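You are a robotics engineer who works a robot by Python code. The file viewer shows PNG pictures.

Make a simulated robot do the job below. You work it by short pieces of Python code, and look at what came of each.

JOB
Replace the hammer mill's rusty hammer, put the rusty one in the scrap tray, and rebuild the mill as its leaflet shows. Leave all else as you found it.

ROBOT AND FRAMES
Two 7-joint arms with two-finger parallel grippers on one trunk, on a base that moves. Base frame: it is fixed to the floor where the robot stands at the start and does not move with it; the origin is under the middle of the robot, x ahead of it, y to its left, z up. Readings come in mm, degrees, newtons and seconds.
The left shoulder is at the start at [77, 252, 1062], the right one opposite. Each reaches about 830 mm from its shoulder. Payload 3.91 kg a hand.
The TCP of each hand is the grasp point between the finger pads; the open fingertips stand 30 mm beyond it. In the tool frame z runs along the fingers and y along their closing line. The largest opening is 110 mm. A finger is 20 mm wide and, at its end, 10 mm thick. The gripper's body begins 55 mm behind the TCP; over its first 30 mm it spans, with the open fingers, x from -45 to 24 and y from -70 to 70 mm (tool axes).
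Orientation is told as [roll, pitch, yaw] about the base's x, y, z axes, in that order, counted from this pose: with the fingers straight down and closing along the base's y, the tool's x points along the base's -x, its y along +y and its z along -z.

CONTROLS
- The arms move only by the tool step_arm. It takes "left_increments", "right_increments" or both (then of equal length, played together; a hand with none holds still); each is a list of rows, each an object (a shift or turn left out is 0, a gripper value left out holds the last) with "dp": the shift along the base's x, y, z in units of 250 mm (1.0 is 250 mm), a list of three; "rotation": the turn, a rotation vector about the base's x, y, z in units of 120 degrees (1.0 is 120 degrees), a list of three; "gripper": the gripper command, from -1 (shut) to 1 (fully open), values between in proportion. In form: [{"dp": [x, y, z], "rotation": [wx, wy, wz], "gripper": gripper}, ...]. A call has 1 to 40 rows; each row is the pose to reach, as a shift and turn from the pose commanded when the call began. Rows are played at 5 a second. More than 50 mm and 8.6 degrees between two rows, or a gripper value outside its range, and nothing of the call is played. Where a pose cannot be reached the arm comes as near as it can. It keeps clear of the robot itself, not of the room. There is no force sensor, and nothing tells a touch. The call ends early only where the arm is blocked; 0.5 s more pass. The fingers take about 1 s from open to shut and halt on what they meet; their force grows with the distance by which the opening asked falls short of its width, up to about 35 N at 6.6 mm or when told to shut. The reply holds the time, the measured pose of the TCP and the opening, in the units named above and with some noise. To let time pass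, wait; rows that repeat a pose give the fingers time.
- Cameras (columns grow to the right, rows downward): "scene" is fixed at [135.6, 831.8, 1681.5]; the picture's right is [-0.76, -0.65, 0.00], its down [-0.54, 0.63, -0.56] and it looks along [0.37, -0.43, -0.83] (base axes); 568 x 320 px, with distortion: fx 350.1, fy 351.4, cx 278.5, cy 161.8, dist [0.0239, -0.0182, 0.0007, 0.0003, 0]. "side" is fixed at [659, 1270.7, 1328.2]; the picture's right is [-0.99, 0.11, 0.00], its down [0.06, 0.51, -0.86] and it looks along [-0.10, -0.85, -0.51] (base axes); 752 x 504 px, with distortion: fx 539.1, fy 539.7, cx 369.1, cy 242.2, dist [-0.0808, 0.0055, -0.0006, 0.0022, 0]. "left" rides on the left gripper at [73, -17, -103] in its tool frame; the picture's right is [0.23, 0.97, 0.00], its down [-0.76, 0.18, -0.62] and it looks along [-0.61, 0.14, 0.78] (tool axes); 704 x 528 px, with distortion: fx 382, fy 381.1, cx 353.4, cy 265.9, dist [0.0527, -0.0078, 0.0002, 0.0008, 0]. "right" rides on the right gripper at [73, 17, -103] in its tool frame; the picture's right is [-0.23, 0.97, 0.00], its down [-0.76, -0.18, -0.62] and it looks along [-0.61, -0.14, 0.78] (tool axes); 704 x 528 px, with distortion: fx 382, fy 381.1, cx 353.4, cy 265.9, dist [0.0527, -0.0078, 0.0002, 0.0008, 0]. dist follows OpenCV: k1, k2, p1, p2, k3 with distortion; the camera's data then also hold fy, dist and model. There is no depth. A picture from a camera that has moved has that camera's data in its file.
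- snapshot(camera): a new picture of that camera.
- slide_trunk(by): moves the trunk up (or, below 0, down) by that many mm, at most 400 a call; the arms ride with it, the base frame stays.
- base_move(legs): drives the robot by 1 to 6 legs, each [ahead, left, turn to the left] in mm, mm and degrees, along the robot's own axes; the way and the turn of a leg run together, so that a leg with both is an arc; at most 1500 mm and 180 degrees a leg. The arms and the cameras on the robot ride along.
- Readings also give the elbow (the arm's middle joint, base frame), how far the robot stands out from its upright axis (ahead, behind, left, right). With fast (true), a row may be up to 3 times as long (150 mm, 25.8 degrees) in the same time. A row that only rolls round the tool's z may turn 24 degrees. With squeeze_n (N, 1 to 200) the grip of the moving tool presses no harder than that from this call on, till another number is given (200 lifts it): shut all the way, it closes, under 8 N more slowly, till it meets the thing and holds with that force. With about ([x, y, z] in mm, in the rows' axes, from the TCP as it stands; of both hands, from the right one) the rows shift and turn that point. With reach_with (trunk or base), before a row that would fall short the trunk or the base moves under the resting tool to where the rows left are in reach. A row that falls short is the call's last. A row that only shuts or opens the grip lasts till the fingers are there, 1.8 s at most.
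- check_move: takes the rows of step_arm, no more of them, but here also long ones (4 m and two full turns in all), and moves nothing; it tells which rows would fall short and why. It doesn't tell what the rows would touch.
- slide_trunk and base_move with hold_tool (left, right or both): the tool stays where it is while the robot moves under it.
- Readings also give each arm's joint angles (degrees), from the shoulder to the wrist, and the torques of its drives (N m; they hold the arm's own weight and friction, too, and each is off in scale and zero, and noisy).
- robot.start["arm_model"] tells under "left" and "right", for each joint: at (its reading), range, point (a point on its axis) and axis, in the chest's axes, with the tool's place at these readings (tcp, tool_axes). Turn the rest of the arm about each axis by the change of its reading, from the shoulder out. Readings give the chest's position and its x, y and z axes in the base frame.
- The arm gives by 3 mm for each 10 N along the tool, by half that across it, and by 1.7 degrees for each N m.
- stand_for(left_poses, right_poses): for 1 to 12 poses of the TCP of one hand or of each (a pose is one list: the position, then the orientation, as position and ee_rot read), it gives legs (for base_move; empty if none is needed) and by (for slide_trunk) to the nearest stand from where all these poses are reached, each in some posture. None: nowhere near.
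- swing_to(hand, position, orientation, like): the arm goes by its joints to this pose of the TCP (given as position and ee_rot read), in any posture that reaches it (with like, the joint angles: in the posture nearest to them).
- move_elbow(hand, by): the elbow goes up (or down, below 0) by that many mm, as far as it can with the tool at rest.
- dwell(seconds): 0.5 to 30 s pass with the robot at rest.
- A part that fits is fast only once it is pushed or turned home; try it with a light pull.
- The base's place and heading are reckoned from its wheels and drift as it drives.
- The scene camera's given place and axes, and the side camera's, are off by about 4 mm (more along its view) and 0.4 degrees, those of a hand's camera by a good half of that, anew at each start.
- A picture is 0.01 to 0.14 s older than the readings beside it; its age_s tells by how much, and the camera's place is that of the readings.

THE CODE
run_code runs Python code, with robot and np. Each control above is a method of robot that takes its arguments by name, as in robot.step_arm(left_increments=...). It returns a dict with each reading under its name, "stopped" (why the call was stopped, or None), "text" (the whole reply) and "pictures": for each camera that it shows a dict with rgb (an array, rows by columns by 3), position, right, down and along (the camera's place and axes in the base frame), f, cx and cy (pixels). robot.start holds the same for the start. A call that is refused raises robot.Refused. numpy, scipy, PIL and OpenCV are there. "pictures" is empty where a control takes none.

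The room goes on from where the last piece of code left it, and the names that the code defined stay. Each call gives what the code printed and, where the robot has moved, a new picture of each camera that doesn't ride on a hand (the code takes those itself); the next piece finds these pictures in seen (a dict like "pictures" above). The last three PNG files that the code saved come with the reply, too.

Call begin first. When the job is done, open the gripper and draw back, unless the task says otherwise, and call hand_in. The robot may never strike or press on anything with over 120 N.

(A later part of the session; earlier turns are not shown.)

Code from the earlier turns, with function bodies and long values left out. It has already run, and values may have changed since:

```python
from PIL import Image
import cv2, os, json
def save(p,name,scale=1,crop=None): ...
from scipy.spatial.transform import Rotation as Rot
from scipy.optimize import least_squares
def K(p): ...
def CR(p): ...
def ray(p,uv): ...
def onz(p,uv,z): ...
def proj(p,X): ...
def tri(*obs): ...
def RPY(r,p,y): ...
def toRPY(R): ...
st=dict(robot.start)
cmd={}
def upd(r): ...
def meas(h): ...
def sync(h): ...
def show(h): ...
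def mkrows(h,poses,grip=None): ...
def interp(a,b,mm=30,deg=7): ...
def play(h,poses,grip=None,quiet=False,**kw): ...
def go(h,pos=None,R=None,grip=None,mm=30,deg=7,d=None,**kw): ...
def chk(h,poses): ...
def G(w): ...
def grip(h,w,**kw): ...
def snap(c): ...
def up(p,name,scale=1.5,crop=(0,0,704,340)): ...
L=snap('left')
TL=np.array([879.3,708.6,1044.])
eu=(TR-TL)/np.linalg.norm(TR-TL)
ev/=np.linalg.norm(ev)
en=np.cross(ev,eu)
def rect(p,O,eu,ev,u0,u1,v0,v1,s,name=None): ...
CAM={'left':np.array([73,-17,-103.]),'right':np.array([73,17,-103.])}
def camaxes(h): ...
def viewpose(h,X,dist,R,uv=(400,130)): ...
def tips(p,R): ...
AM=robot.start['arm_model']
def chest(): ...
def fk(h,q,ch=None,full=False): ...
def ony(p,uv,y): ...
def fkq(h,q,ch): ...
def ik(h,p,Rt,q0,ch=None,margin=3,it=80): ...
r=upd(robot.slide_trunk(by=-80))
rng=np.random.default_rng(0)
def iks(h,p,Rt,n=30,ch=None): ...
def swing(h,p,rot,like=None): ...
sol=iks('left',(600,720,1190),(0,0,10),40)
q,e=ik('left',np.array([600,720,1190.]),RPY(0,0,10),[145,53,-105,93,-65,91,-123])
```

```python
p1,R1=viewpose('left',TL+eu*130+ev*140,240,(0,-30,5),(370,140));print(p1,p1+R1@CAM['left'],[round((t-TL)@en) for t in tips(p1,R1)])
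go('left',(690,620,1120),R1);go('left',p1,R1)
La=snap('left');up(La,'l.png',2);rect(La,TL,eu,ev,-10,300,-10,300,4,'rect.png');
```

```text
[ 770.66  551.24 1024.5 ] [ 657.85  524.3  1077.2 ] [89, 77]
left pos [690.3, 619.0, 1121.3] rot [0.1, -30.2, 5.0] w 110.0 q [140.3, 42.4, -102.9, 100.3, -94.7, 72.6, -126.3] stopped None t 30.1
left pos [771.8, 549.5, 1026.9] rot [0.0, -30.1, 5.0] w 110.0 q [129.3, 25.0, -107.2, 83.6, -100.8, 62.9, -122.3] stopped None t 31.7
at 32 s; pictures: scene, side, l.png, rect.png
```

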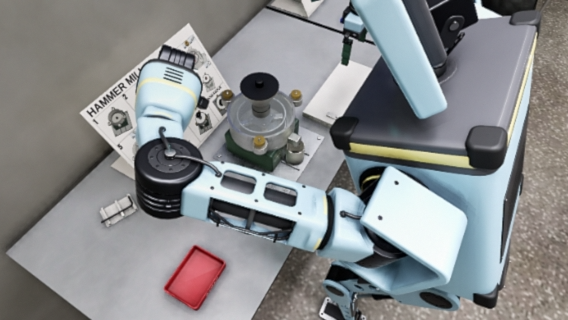

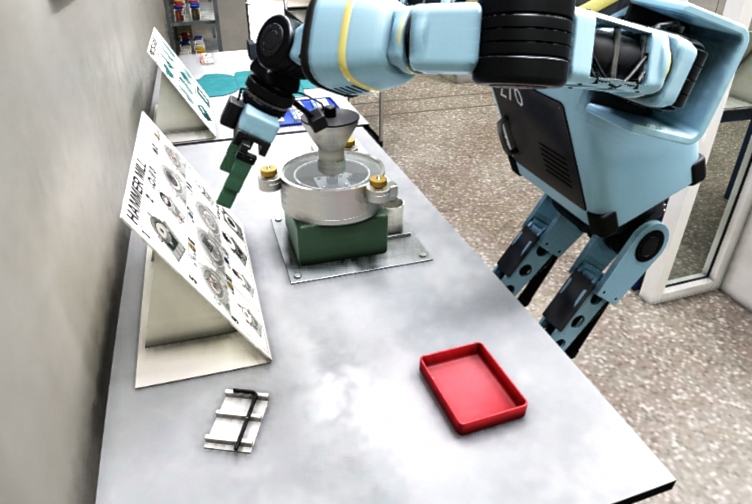

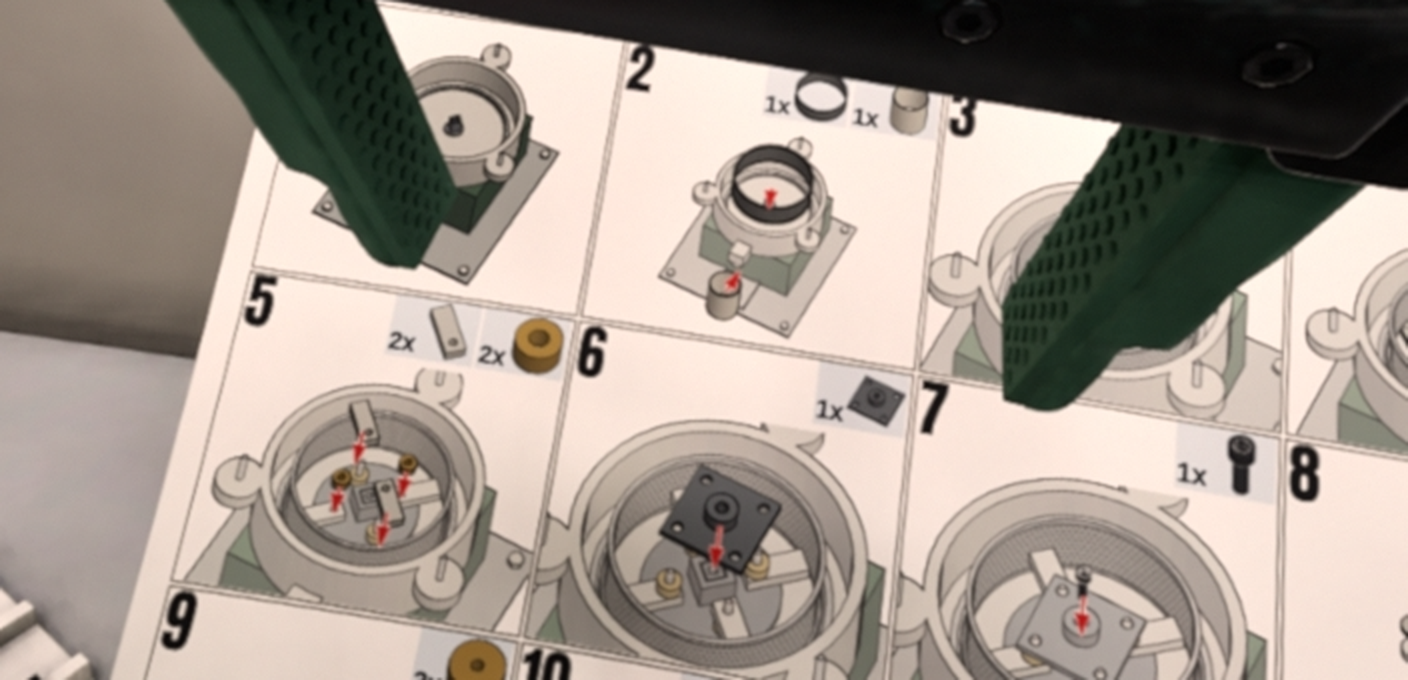

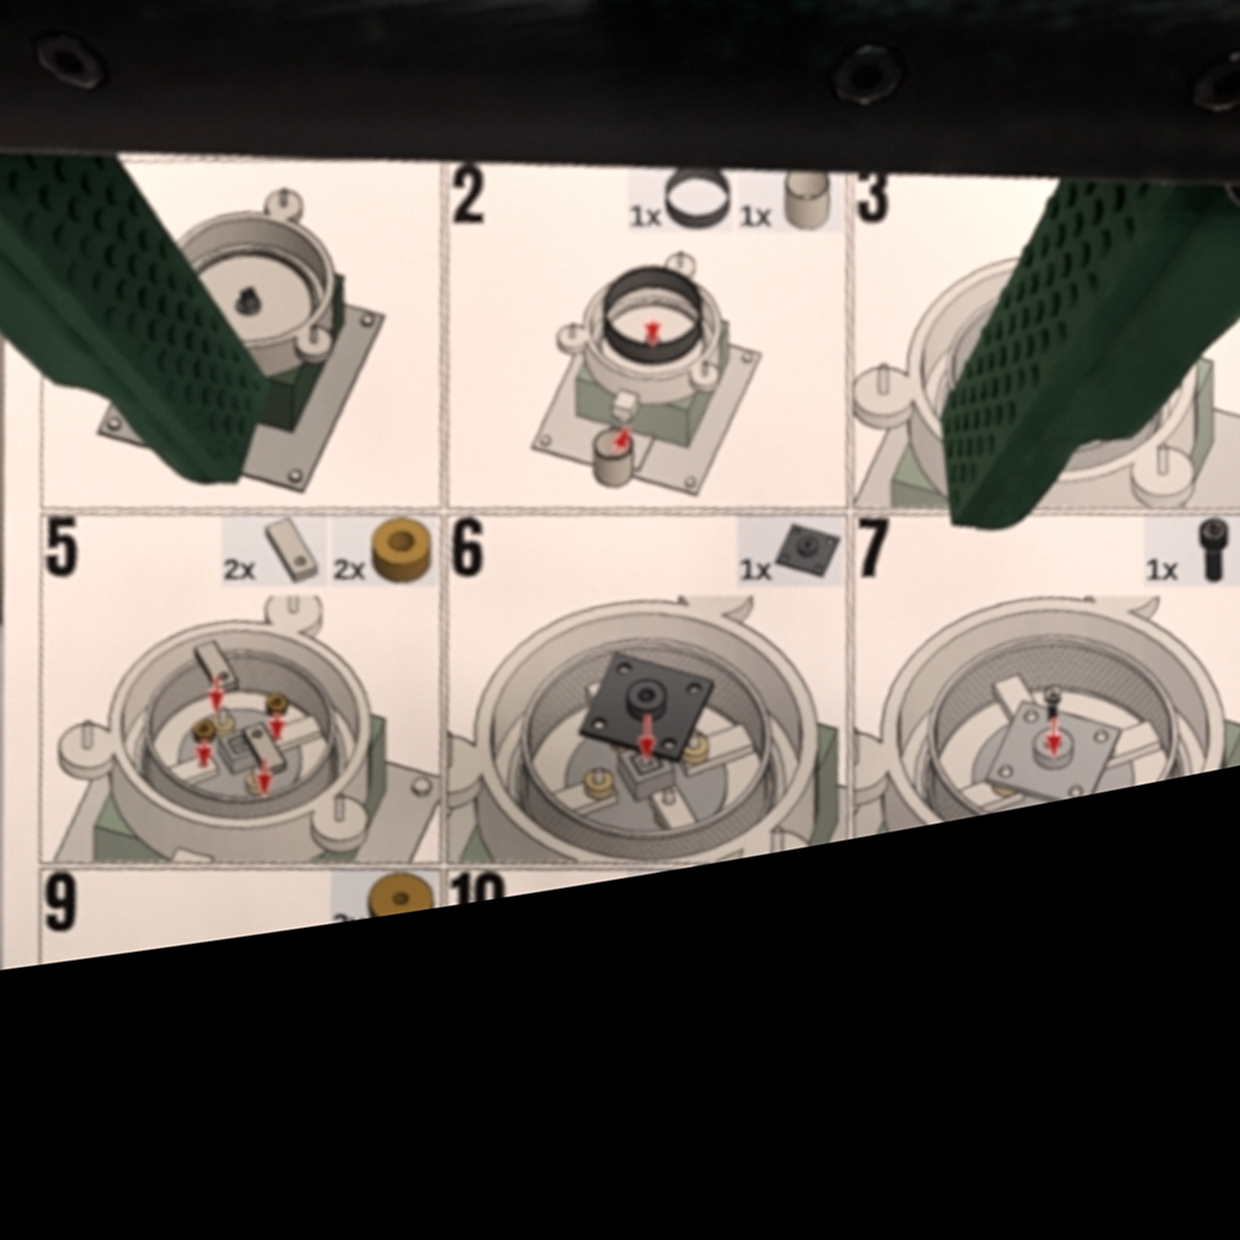

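```python
p1,R1=viewpose('left',TL+eu*150+ev*245,240,(0,-15,0),(370,130));print(p1,p1+R1@CAM['left'],[round((t-TL)@en) for t in tips(p1,R1)])
go('left',p1,R1)
Lb=snap('left');rect(Lb,TL,eu,ev,0,320,190,300,4.5,'rect1.png');
for uv,dist,Rr in [((340,250),260,(0,-10,-25)),((320,90),230,(0,-25,-10)),((350,170),240,(0,-20,-20))]:
    p,Rm=viewpose('left',TL+eu*uv[0]+ev*uv[1],dist,Rr,(370,130))
    print(p,p+Rm@CAM['left'],[round((t-TL)@en) for t in tips(p,Rm)],tips(p,Rm))
    print(ik('left',p,Rm,st['left_joint angles']))
```

```text
[755.29 529.25 949.93] [ 658.12  512.25 1030.53] [78, 57]
left pos [757.2, 527.8, 953.0] rot [0.1, -15.2, -0.2] w 110.0 q [121.6, 19.6, -106.2, 74.0, -90.4, 67.5, -135.5] stopped None t 32.8
[787.21 354.35 964.75] [ 698.66  376.88 1053.51] [112, 46] [array([764.46, 293.24, 935.21]), array([819.4 , 411.06, 935.21])]
(array([ 117.37,  -12.12, -100.45,   35.61,  -81.44,   76.01, -168.47]), 0.0)
[ 848.19  385.31 1069.15] [ 737.21  387.62 1131.65] [88, 48] [array([ 849.38,  319.1 , 1041.96]), array([ 871.96,  447.12, 1041.96])]
(array([ 124.77,  -12.46,  -97.42,   27.73,  -85.34,   70.78, -159.73]), 0.0)
[ 817.98  354.75 1010.97] [ 714.6   374.28 1082.8 ] [101, 43] [array([805.39, 290.16, 982.78]), array([849.85, 412.32, 982.78])]
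(array([ 120.74,  -10.39,  -98.46,   37.38,  -84.62,   69.88, -162.57]), 0.0)
at 33 s; pictures: scene, side, rect1.png
```

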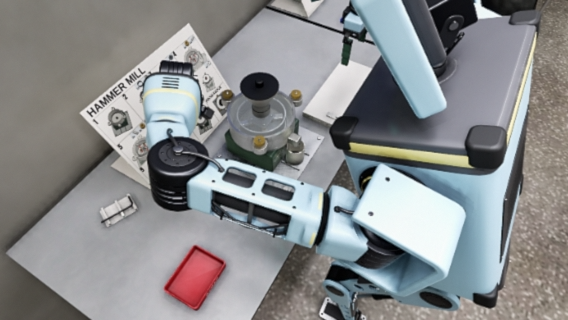

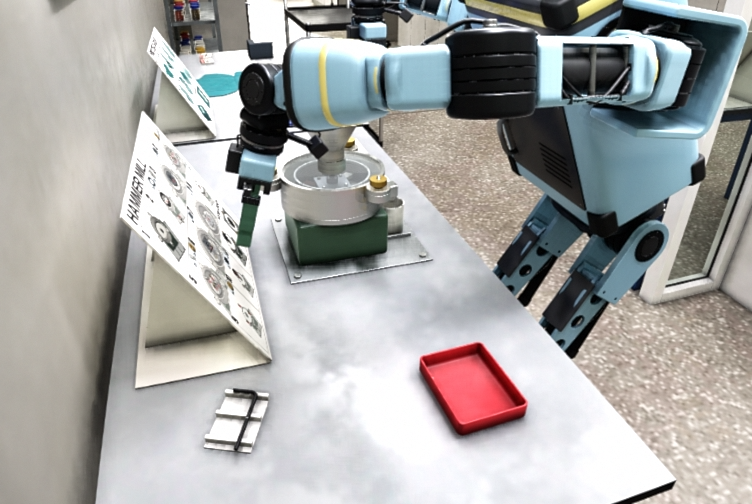

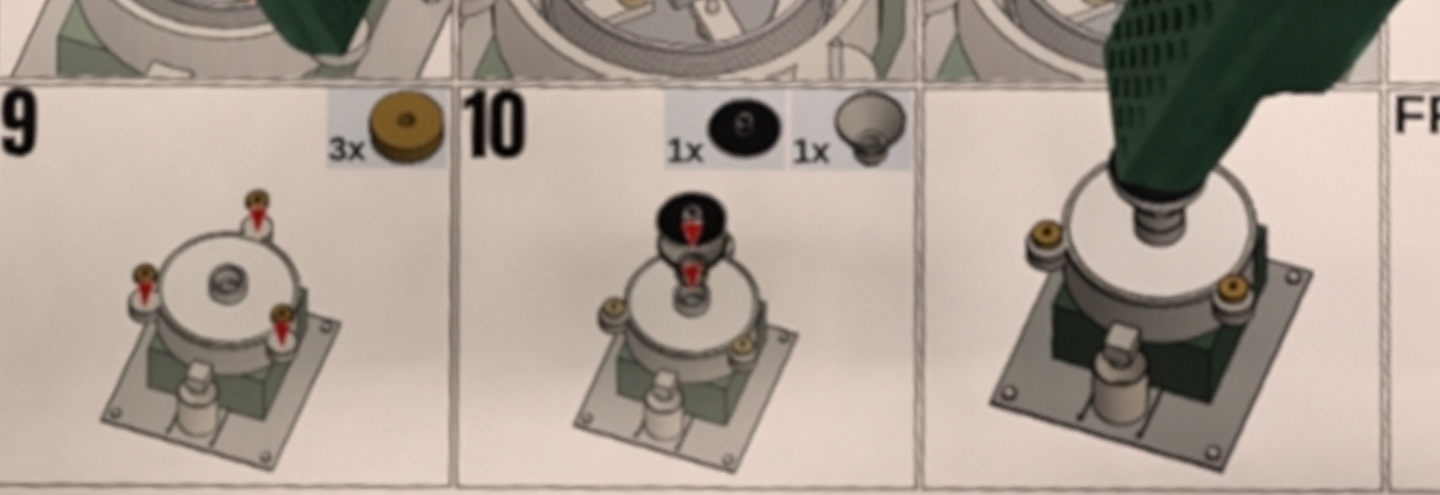

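```python
go('left',(780,530,1090),(0,-25,-5))
p1,R1=viewpose('left',TL+eu*315+ev*85,250,(0,-25,-10),(370,130))
go('left',p1,R1)
Lc=snap('left');rect(Lc,TL,eu,ev,190,420,15,170,6,'rect1.png');
p1,R1=viewpose('left',TL+eu*350+ev*235,300,(0,-8,-12),(370,130));print(p1,p1+R1@CAM['left'],[round((t-TL)@en) for t in tips(p1,R1)],tips(p1,R1))
print(ik('left',p1,R1,st['left_joint angles']))
```

```text
left pos [779.6, 530.1, 1091.9] rot [-0.4, -25.1, -4.9] w 110.0 q [131.2, 21.1, -99.1, 72.9, -88.9, 71.1, -142.9] stopped None t 34.2
left pos [838.0, 390.6, 1090.7] rot [-0.2, -25.4, -10.1] w 110.0 q [127.0, -7.9, -95.8, 36.7, -86.9, 72.2, -155.2] stopped None t 36.0
[ 783.59  336.38 1014.48] [ 695.33  337.76 1106.32] [132, 88] [array([774.16, 271.93, 984.77]), array([801.19, 399.09, 984.77])]
(array([ 120.76,  -19.74,  -96.82,   23.83,  -82.34,   84.23, -159.41]), 0.0)
at 36 s; pictures: scene, side, rect1.png
```

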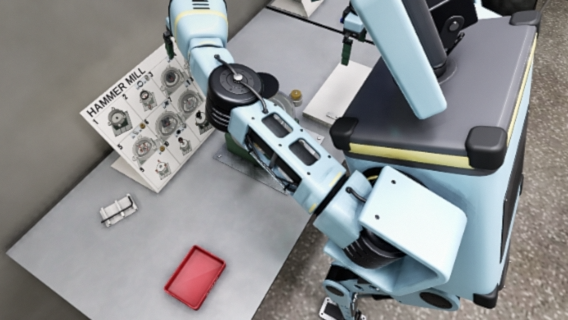

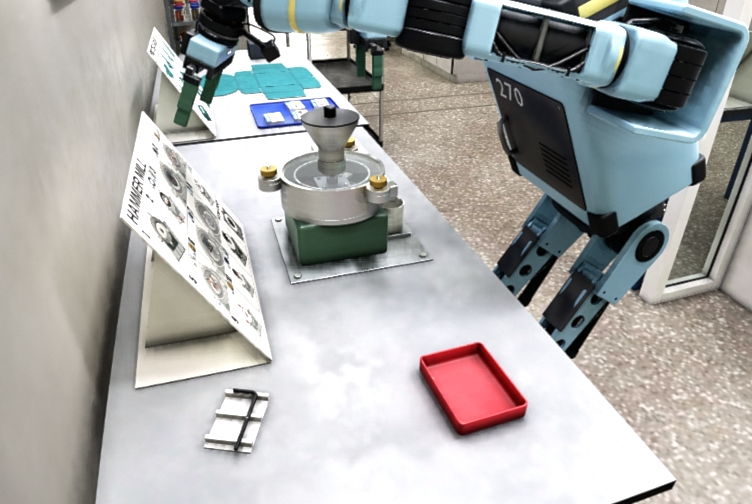

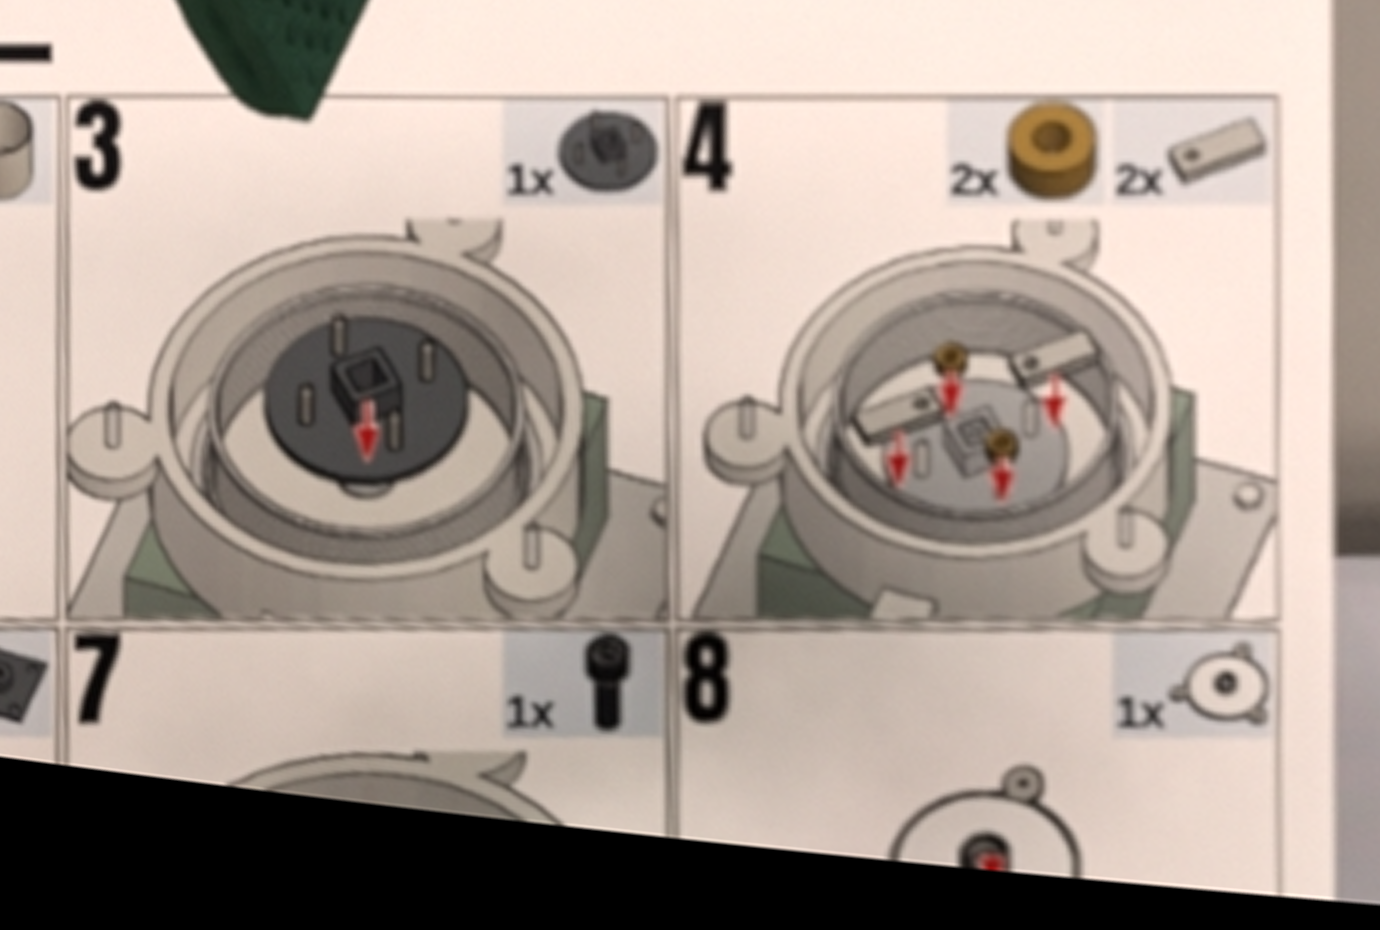

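```python
go('left',(790,370,1035),(0,-8,-14))
Ld=snap('left');rect(Ld,TL,eu,ev,190,420,110,305,6,'rect1.png');up(Ld,'l.png',2)
```

```text
left pos [790.8, 370.6, 1036.1] rot [0.0, -8.4, -14.0] w 110.0 q [120.6, -14.5, -90.7, 28.1, -87.5, 86.5, -162.2] stopped None t 37.4
at 37 s; pictures: scene, side, rect1.png, l.png
```

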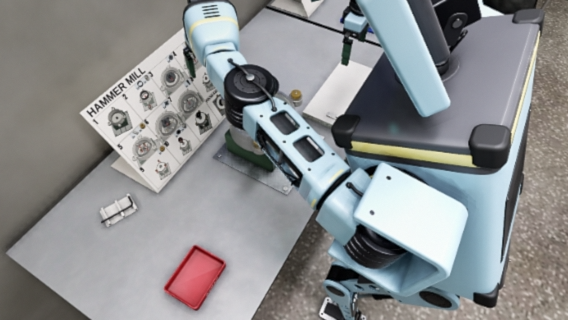

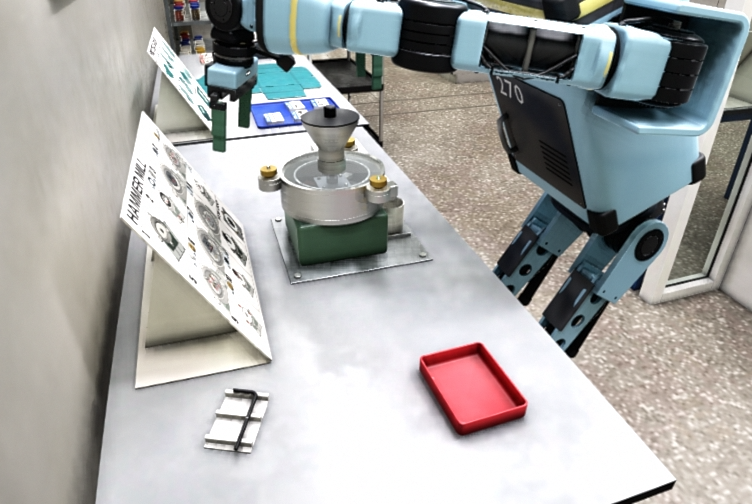

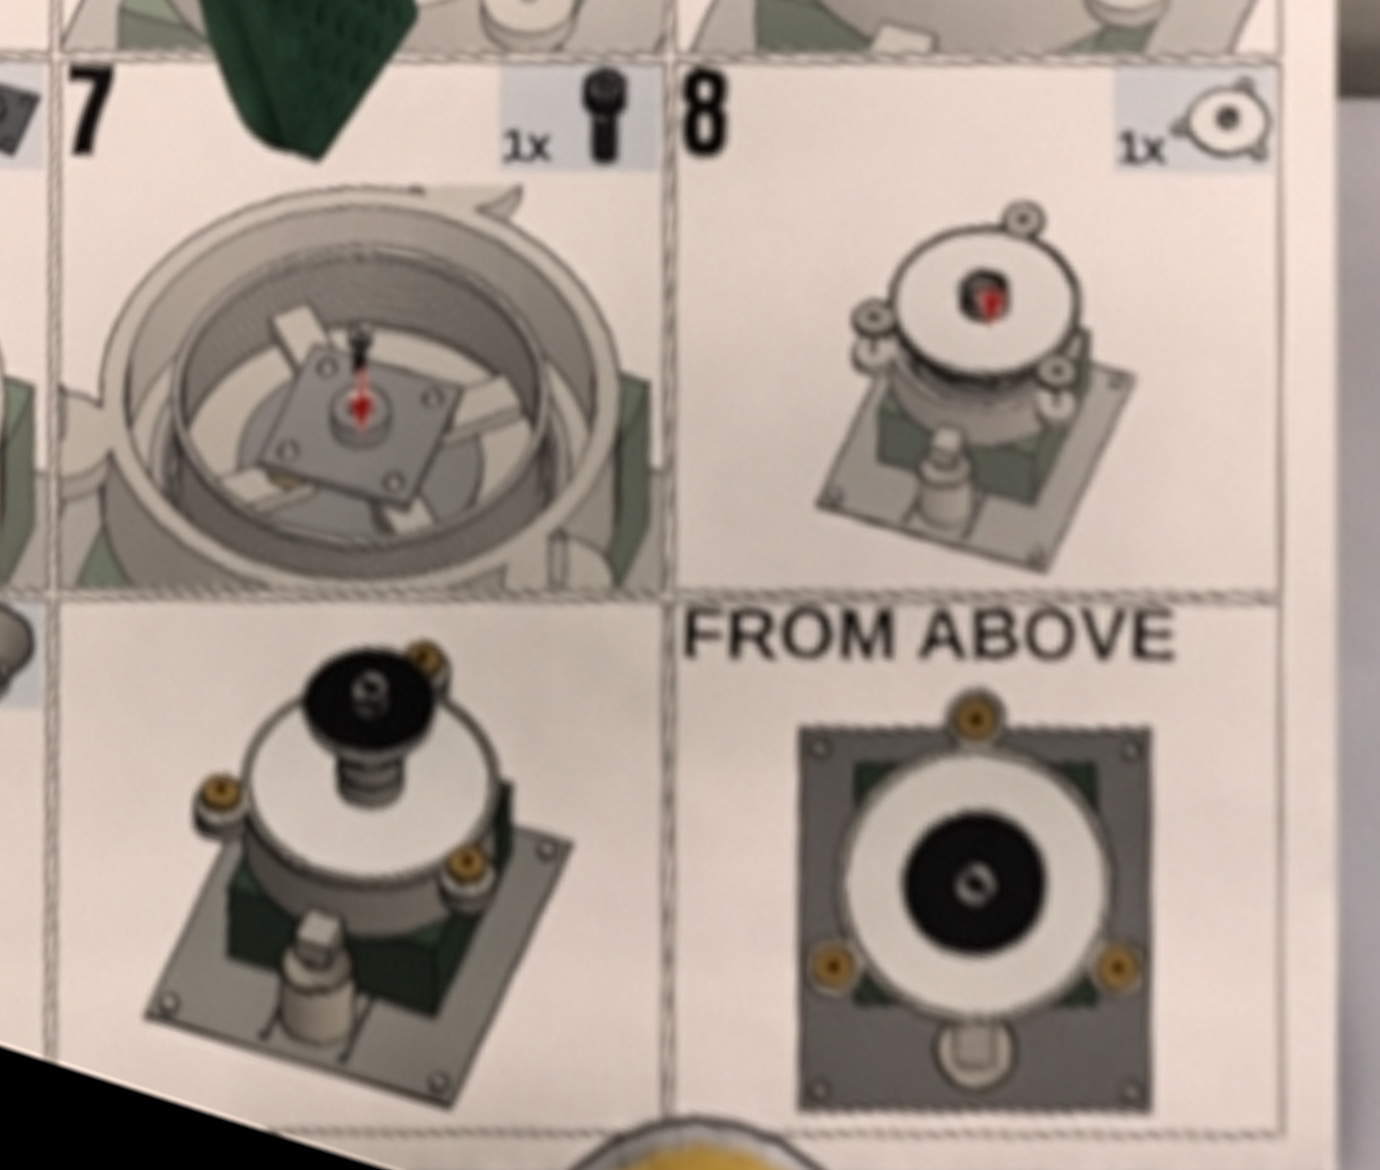

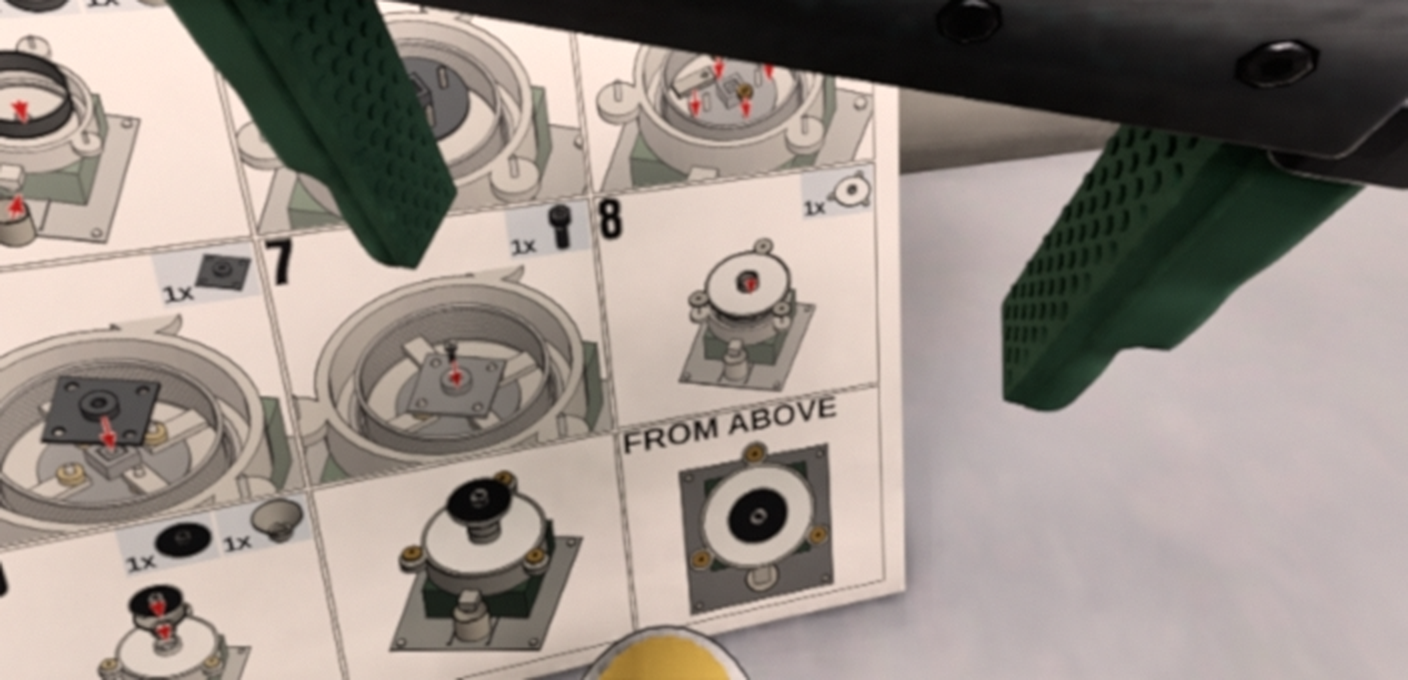

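```python
def snapm(c,n=3):
    ps=[robot.snapshot(camera=c)['pictures'][c] for i in range(n)]
    p=dict(ps[-1]);p['rgb']=np.mean([q['rgb'].astype(np.float32) for q in ps],0).round().astype(np.uint8)
    for k in('position','right','down','along'): p[k]=np.mean([q[k] for q in ps],0)
    p['sd']=(np.std([q['position'] for q in ps],0),np.std([q['along'] for q in ps],0));p['cam']=c
    return p
go('left',(790,420,1110),(0,-8,-5))
go('left',(600,450,1110),(0,0,10))
go('left',(540,400,1090),(0,0,-10))
V={'left':[La,Lb,Lc,Ld],'right':[]}
p=snapm('left',5);V['left'].append(p);print(p['sd']);up(p,'l.png',2)
```

```text
left pos [791.8, 418.8, 1114.4] rot [-0.3, -8.2, -4.9] w 110.0 q [127.6, -10.4, -88.7, 27.1, -85.7, 93.6, -157.9] stopped None t 38.7
left pos [600.2, 449.4, 1112.5] rot [0.0, -0.3, 10.1] w 110.0 q [128.5, 21.1, -84.4, 95.6, -75.7, 99.1, -104.5] stopped None t 40.6
left pos [540.9, 398.2, 1092.0] rot [0.0, -0.4, -10.2] w 110.0 q [128.3, 17.4, -83.4, 106.5, -74.6, 96.2, -110.3] stopped None t 41.7
(array([0., 0., 0.]), array([0., 0., 0.]))
at 42 s; pictures: scene, side, l.png
```

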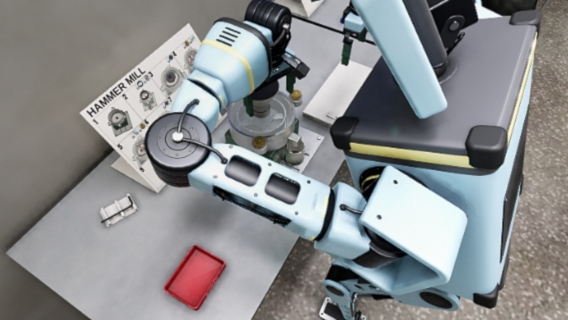

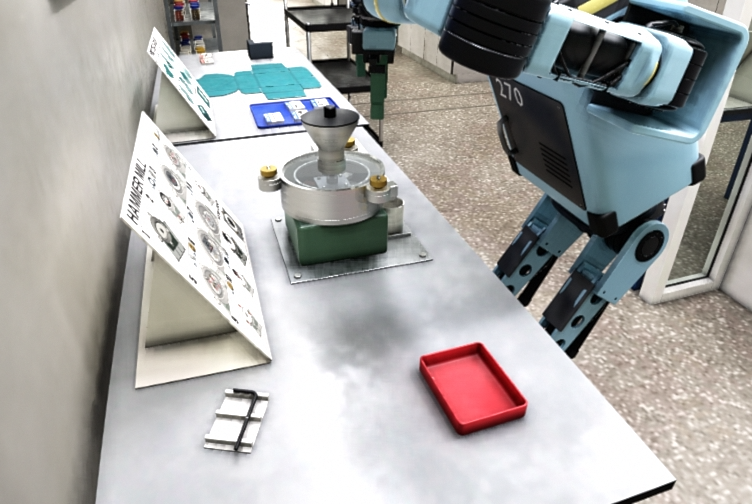

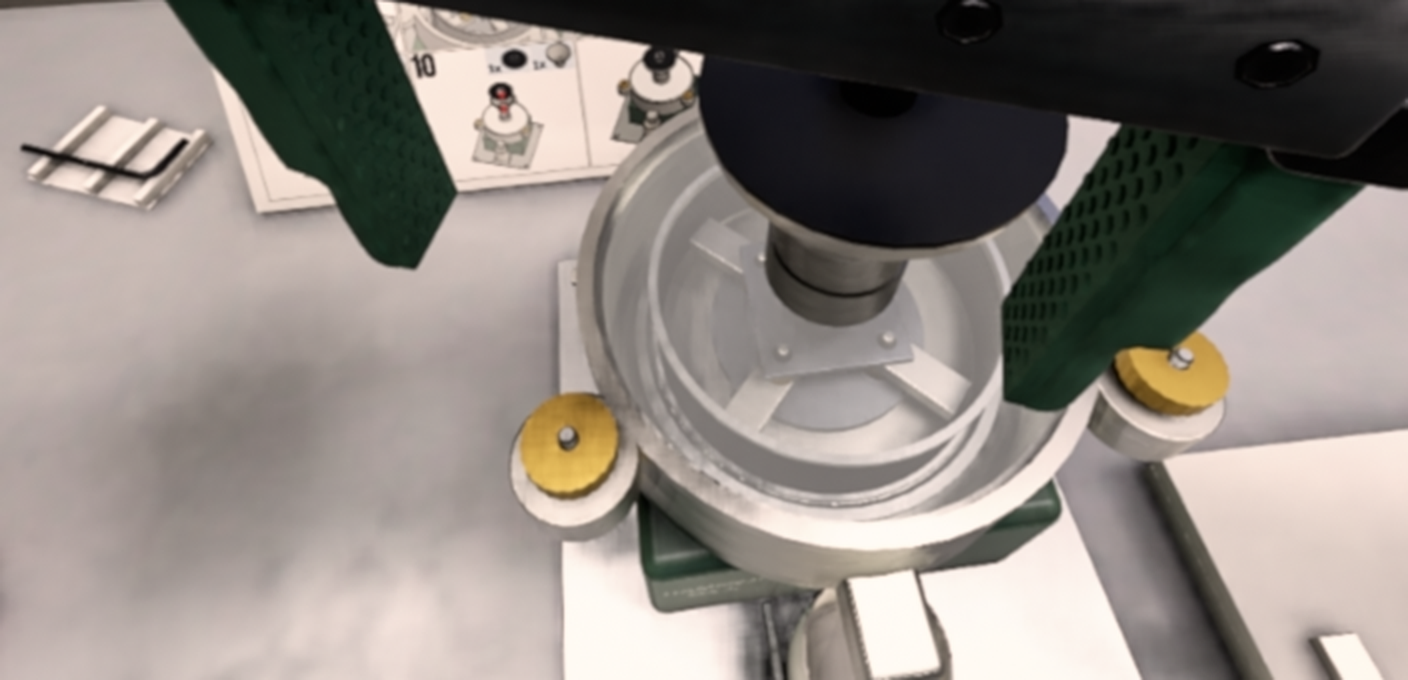

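```python
def obs(c,n=3):
    ps=[];P=[];Rs=[]
    for i in range(n):
        upd(robot.dwell(seconds=0.5));ps.append(robot.snapshot(camera=c)['pictures'][c]);a,b=meas(c);P.append(a);Rs.append(b)
    p=dict(ps[-1]);p['rgb']=np.mean([q['rgb'].astype(np.float32) for q in ps],0).round().astype(np.uint8)
    for k in('position','right','down','along'): p[k]=np.mean([q[k] for q in ps],0)
    p['sd']=(np.std([q['position'] for q in ps],0),np.degrees(np.std([q['along'] for q in ps],0)),np.std(P,0));p['cam']=c
    p['tcp']=np.mean(P,0);p['R']=Rot.from_matrix(Rs).mean().as_matrix();p['raw']=ps[-1]['rgb'];p['ps']=[q['rgb'] for q in ps]
    return p
p=obs('left',6);print(p['sd'],p['tcp'],cmd['left'][0],toRPY(p['R']));print(p['R'].T@(p['position']-p['tcp']));print((p['R'].T@CR(p)).round(4).tolist())
V['left'][-1]=p
print([np.abs(a.astype(float)-p['rgb']).mean() for a in p['ps']])
N1=np.array([547,434,946.])
for yaw in (50,110,170):
    Rm=RPY(0,0,yaw);pos=N1+Rm@np.array([10,0,0]);pos[2]=1090
    go('left',pos,Rm,deg=8);V['left'].append(obs('left'))
save(np.vstack([v['rgb'][:340] for v in V['left'][-3:]]),'l.png',1.3)
```

```text
(array([0.04, 0.04, 0.  ]), array([0.  , 0.01, 0.  ]), array([0.07, 0.07, 0.  ])) [ 540.77  398.27 1092.1 ] [ 540.  400. 1090.] [-0.1 -0.3 -9.9]
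[  73.14  -17.59 -103.85]
[[0.2265, -0.7616, -0.6072], [0.974, 0.1766, 0.1417], [-0.0007, -0.6235, 0.7818]]
[np.float64(5.207754928546832), np.float64(2.9249203684573004), np.float64(2.8870774506427916), np.float64(3.5470588340794307), np.float64(9.081457328971533), np.float64(2.0398121843434343)]
left pos [540.6, 425.2, 1091.7] rot [0.0, -0.3, 50.3] w 110.0 q [133.0, 21.9, -89.1, 108.5, -71.5, 92.0, -53.6] stopped None t 46.8
left pos [552.2, 424.8, 1092.1] rot [-0.1, -0.2, 110.0] w 110.0 q [137.7, 21.0, -94.8, 106.0, -68.3, 87.9, 2.8] stopped None t 50.3
left pos [557.8, 432.5, 1093.4] rot [-0.5, -0.1, 170.1] w 110.0 q [144.1, 20.8, -102.8, 105.1, -63.7, 82.2, 58.6] stopped None t 53.8
at 55 s; pictures: scene, side, l.png
```

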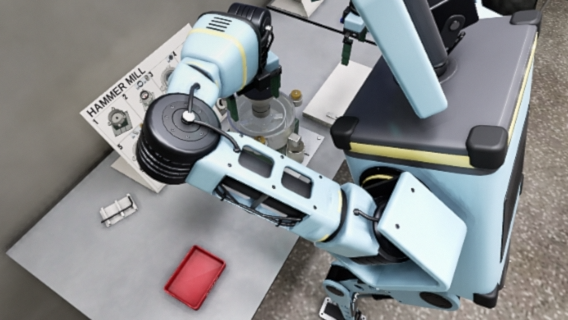

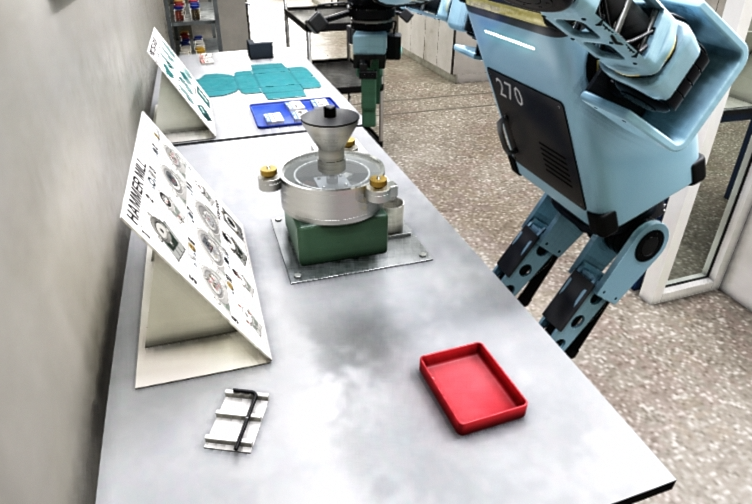

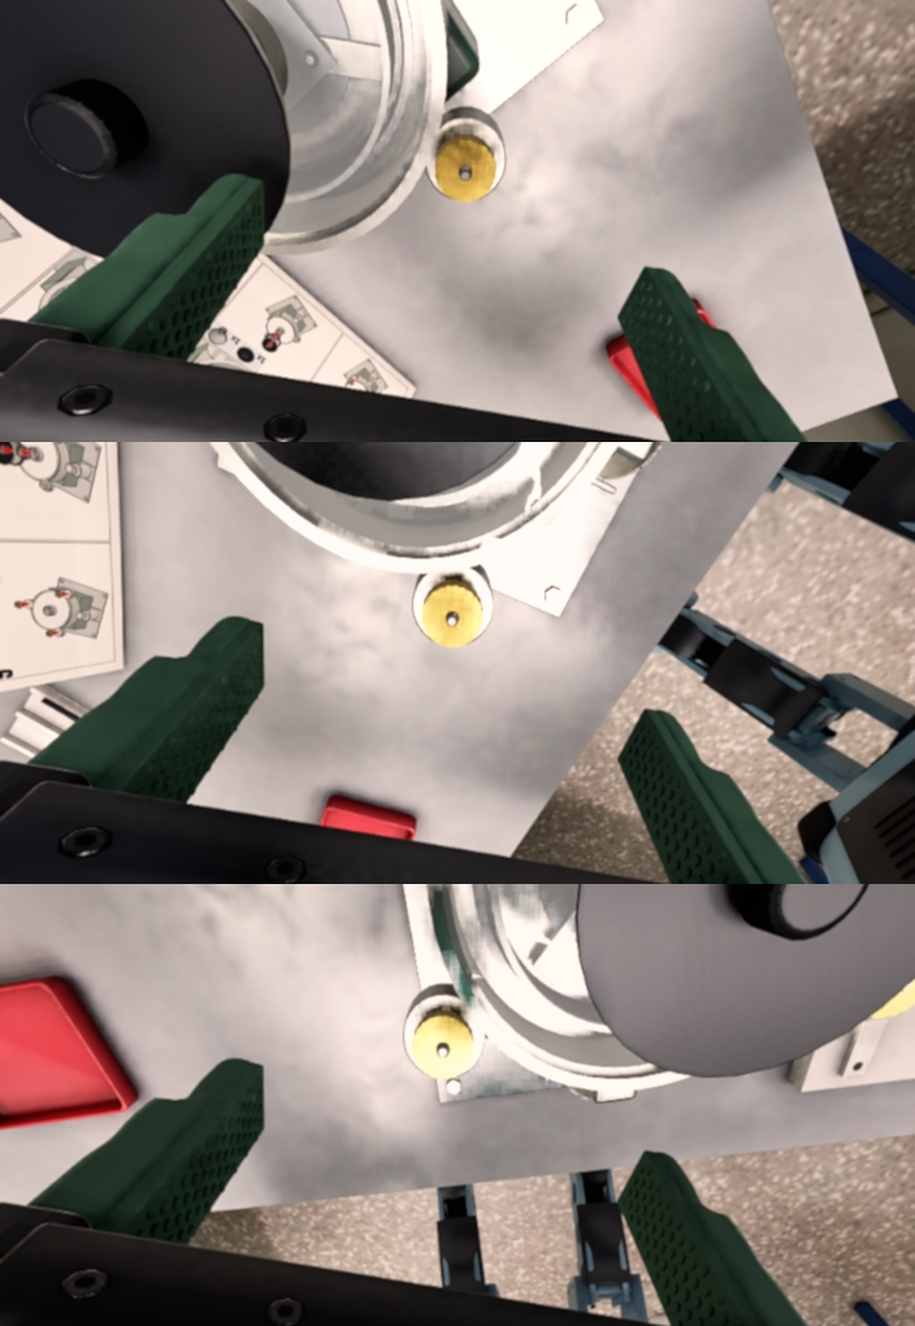

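```python
from PIL import ImageDraw
def crops(items,name,half=24,s=10,cols=4):
    ims=[]
    for p,uv in items:
        u0=int(round(uv[0]))-half;v0=int(round(uv[1]))-half
        M=np.array([[1/s,0,u0],[0,1/s,v0]],np.float32)
        im=Image.fromarray(cv2.warpAffine(p['rgb'],M,(2*half*s,2*half*s),flags=cv2.INTER_CUBIC|cv2.WARP_INVERSE_MAP))
        d=ImageDraw.Draw(im);step=5 if half<=24 else 10
        for u in range(u0,u0+2*half):
            if u%step==0: d.line([((u-u0)*s,0),((u-u0)*s,8)],fill=(255,0,0));d.text(((u-u0)*s-8,9),str(u),fill=(255,0,0))
        for v in range(v0,v0+2*half):
            if v%step==0: d.line([(0,(v-v0)*s),(8,(v-v0)*s)],fill=(255,0,0));d.text((10,(v-v0)*s-5),str(v),fill=(255,0,0))
        x,y=(uv[0]-u0)*s,(uv[1]-v0)*s
        d.line([(x-6,y),(x+6,y)],fill=(0,255,255));d.line([(x,y-6),(x,y+6)],fill=(0,255,255))
        ims.append(np.array(im))
    cols=min(cols,len(ims))
    while len(ims)%cols: ims.append(ims[0]*0)
    Image.fromarray(np.vstack([np.hstack(ims[i:i+cols]) for i in range(0,len(ims),cols)])).save(name)
vs=V['left'][4:]
stud=[(419.5,121),(357.5,133.5),(347.5,136),(340,128.5)]
crops(list(zip(vs,stud)),'c.png',30,6)
```

```text
at 55 s; pictures: c.png
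```

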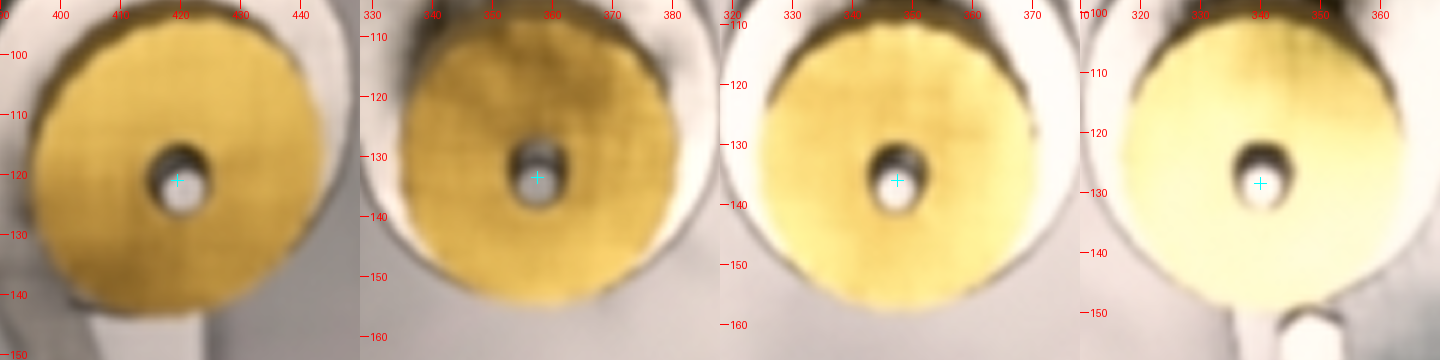

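```python
stud=[(420.4,123.0),(357.4,134.7),(347.3,137.7),(340.2,129.2)]
def gmask(c):
    m=np.full((528,704),255,np.uint8)
    poly=np.array([(0,235),(20,235),(110,155),(140,155),(175,125),(212,130),(212,190),(165,268),(500,325),(468,245),(490,198),(525,200),(570,245),(650,350),(704,360),(704,528),(0,528)])
    if c=='right': poly=np.c_[707-poly[:,0],poly[:,1]+8]
    cv2.fillPoly(m,[poly.astype(np.int32)],0);return m
sift=cv2.SIFT_create(contrastThreshold=0.02)
def feats(p,c):
    g=cv2.cvtColor(p['rgb'],cv2.COLOR_RGB2GRAY);g=cv2.resize(g,None,fx=2,fy=2,interpolation=cv2.INTER_CUBIC)
    k,d=sift.detectAndCompute(g,cv2.resize(gmask(c),None,fx=2,fy=2,interpolation=cv2.INTER_NEAREST))
    return (np.array([x.pt for x in k])+0.5-0.25)/2-0.5,d
def corr(p,x):
    q=dict(p);C=CR(p);C2=C@Rot.from_rotvec(np.radians(x[3:6])).as_matrix()
    q['position']=np.array(p['position'])+C@x[:3];q['right'],q['down'],q['along']=C2.T;return q
def norm(p,uv): 
    n=cv2.undistortPoints(np.array(uv,float).reshape(-1,1,2),K(p),np.array(p['dist'],float))[:,0];return np.c_[n,np.ones(len(n))]
def pairs(views,c,tol=5):
    F=[feats(p,c) for p in views];out=[]
    for i in range(len(views)):
        for j in range(i):
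            ms=[a for a,b in cv2.BFMatcher().knnMatch(F[i][1],F[j][1],k=2) if a.distance<0.72*b.distance]
            if len(ms)<4: continue
            a=norm(views[i],F[i][0][[m.queryIdx for m in ms]]);b=norm(views[j],F[j][0][[m.trainIdx for m in ms]])
            e,X=epi(views[i],views[j],a,b);ok=(np.abs(e)<tol)&(X[:,2]>760)&(X[:,2]<1100)
            if ok.sum()>=4: out.append((i,j,a[ok],b[ok]))
    return out
def epi(p,q,a,b):
    da=a@CR(p).T;db=b@CR(q).T;da/=np.linalg.norm(da,axis=1)[:,None];db/=np.linalg.norm(db,axis=1)[:,None]
    t=np.array(q['position'])-p['position'];n=np.cross(da,db);nn=np.linalg.norm(n,axis=1)
    s=np.einsum('ij,ij->i',np.cross(t,db),n)/nn**2
    return (n@t)/nn,p['position']+da*s[:,None]
vl=V['left'];PL=pairs(vl,'left');print([(i,j,len(a)) for i,j,a,b in PL])
def calres(x,views,PR,tracks,planar=None):
    cs=[corr(p,x) for p in views];r=[]
    for i,j,a,b in PR:
        e,X=epi(cs[i],cs[j],a,b);r.append(e/0.4*min(1,np.sqrt(15/len(a))))
    for tr in tracks:
        A=np.zeros((3,3));bb=np.zeros(3);rs=[]
        for i,uv in tr:
            o,d=ray(cs[i],uv);M=np.eye(3)-np.outer(d,d);A+=M;bb+=M@o;rs.append((o,M))
        X=np.linalg.solve(A,bb)
        for o,M in rs: r.append(M@(X-o)/0.2)
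    r.append(x[:3]/2.5);r.append(x[3:]/0.3)
    return np.concatenate(r)
trL=[[(4+i,uv) for i,uv in enumerate(stud)]]
print('before',tri(*zip(vl[4:],stud)))
s=least_squares(calres,np.zeros(6),args=(vl,PL,trL),loss='soft_l1');print(s.x,np.sqrt(np.diag(np.linalg.inv(s.jac.T@s.jac))))
XC={'left':s.x}
print('after',tri(*zip([corr(p,s.x) for p in vl[4:]],stud)))
for i,j,a,b in PL: print(i,j,len(a),np.median(epi(vl[i],vl[j],a,b)[0]).round(2),np.median(epi(corr(vl[i],s.x),corr(vl[j],s.x),a,b)[0]).round(2))
```

```text
[(1, 0, 206), (2, 0, 67), (3, 0, 190), (3, 1, 258), (3, 2, 219), (4, 1, 21), (4, 3, 10), (5, 1, 18), (5, 3, 5), (5, 4, 47), (6, 1, 8), (6, 4, 6), (6, 5, 8)]
before (array([546.9, 440.7, 944.3]), [0.5, 1.4, 1.7, 1.2])
[ 1.77  9.67 -3.16  0.19  0.15 -0.54] [0.34 0.37 0.28 0.03 0.03 0.03]
after (array([546.1, 439.5, 967.2]), [0.5, 0.6, 1.0, 1.0])
1 0 206 0.65 0.47
2 0 67 0.13 -1.07
3 0 190 -0.62 -0.29
3 1 258 2.14 0.76
3 2 219 -0.46 0.23
4 1 21 0.76 0.01
4 3 10 1.41 -0.26
5 1 18 3.27 0.33
5 3 5 4.73 0.31
5 4 47 -1.61 -0.39
6 1 8 2.08 -4.46
6 4 6 -0.77 1.01
6 5 8 1.85 1.08
at 55 s; pictures: none, as the robot has not moved
```

```python
def rel(p,pos=None,Rt=None):
    if pos is None: pos,Rt=p['tcp'],p['R']
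    return (Rt.T@(p['position']-pos)).round(2),Rot.from_matrix(Rt.T@CR(p)@np.linalg.inv(camaxes(p.get('cam','left')))).as_rotvec(degrees=True).round(2)
for p in vl[4:]: print(rel(p))
print('start',rel(dict(robot.start['pictures'].get('left',L)),np.array([661.8,540.3,1119.7]),RPY(0.2,-29.7,4.8)))
for p,a,b in [(La,[771.8,549.5,1026.9],[0.0,-30.1,5.0]),(Lb,[757.2,527.8,953.0],[0.1,-15.2,-0.2]),(Lc,[838.0,390.6,1090.7],[-0.2,-25.4,-10.1]),(Ld,[790.8,370.6,1036.1],[0.0,-8.4,-14.0])]:
    print(rel(p,np.array(a),RPY(*b)),p['age_s'])
for i in range(8):
    r=upd(robot.dwell(seconds=2));p=snap('left');print(r['left_position'],r['left_ee_rot'],p['position'],p['along']*100,r['robot x, y, heading'],r['chest position'],fk('left',r['left_joint angles'])[0])
```

```text
(array([  73.14,  -17.59, -103.85]), array([-0.06,  0.04,  0.17]))
(array([  72.7 ,  -18.62, -104.05]), array([0.13, 0.06, 0.08]))
(array([  72.79,  -18.22, -101.71]), array([0.07, 0.01, 0.1 ]))
(array([  73.63,  -16.68, -103.5 ]), array([-0.08,  0.09,  0.24]))
start (array([ 287.91, -112.97, -209.63]), array([ 1.47, 29.67,  4.74]))
(array([  72.78,  -16.4 , -102.29]), array([-0.09, -0.06,  0.07])) 0.093
(array([  74.62,  -15.97, -102.37]), array([0.12, 0.05, 0.09])) 0.107
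(array([  73.51,  -16.78, -102.59]), array([-0.05,  0.08,  0.01])) 0.098
(array([  73.46,  -18.52, -104.45]), array([-0.11,  0.2 ,  0.2 ])) 0.087
[557.4, 432.7, 1093.1] [-0.2, -0.2, 169.9] [ 633.1  435.9 1196.4] [-62.42  -2.98 -78.07] [151.1, 305.0, 10.7] [190.8, 311.6, 1168.2] [ 558.91  431.7  1092.77]
[557.4, 432.7, 1093.1] [-0.2, -0.2, 169.9] [ 633.1  435.9 1196.4] [-62.42  -2.97 -78.07] [151.1, 305.0, 10.7] [190.8, 311.6, 1168.2] [ 558.91  431.7  1092.77]
[557.4, 432.7, 1093.1] [-0.2, -0.2, 169.9] [ 633.1  435.9 1196.4] [-62.42  -2.98 -78.07] [151.1, 305.0, 10.7] [190.8, 311.6, 1168.2] [ 558.91  431.7  1092.77]
[557.4, 432.7, 1093.1] [-0.2, -0.2, 169.9] [ 633.1  435.9 1196.4] [-62.42  -2.97 -78.07] [151.1, 305.0, 10.7] [190.8, 311.6, 1168.2] [ 558.91  431.7  1092.77]
[557.4, 432.7, 1093.1] [-0.2, -0.2, 169.9] [ 633.1  435.9 1196.4] [-62.42  -2.97 -78.07] [151.1, 305.0, 10.7] [190.8, 311.6, 1168.2] [ 558.91  431.7  1092.77]
[557.4, 432.7, 1093.1] [-0.2, -0.2, 169.9] [ 633.1  435.9 1196.4] [-62.42  -2.98 -78.07] [151.1, 305.0, 10.7] [190.8, 311.6, 1168.2] [ 558.91  431.7  1092.77]
[557.4, 432.7, 1093.1] [-0.2, -0.2, 169.9] [ 633.1  435.9 1196.4] [-62.42  -2.97 -78.07] [151.1, 305.0, 10.7] [190.8, 311.6, 1168.2] [ 558.91  431.7  1092.77]
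[557.4, 432.7, 1093.1] [-0.2, -0.2, 169.9] [ 633.1  435.9 1196.4] [-62.41  -2.98 -78.07] [151.1, 305.0, 10.7] [190.8, 311.6, 1168.2] [ 558.91  431.7  1092.77]
at 71 s; pictures: scene, side
```

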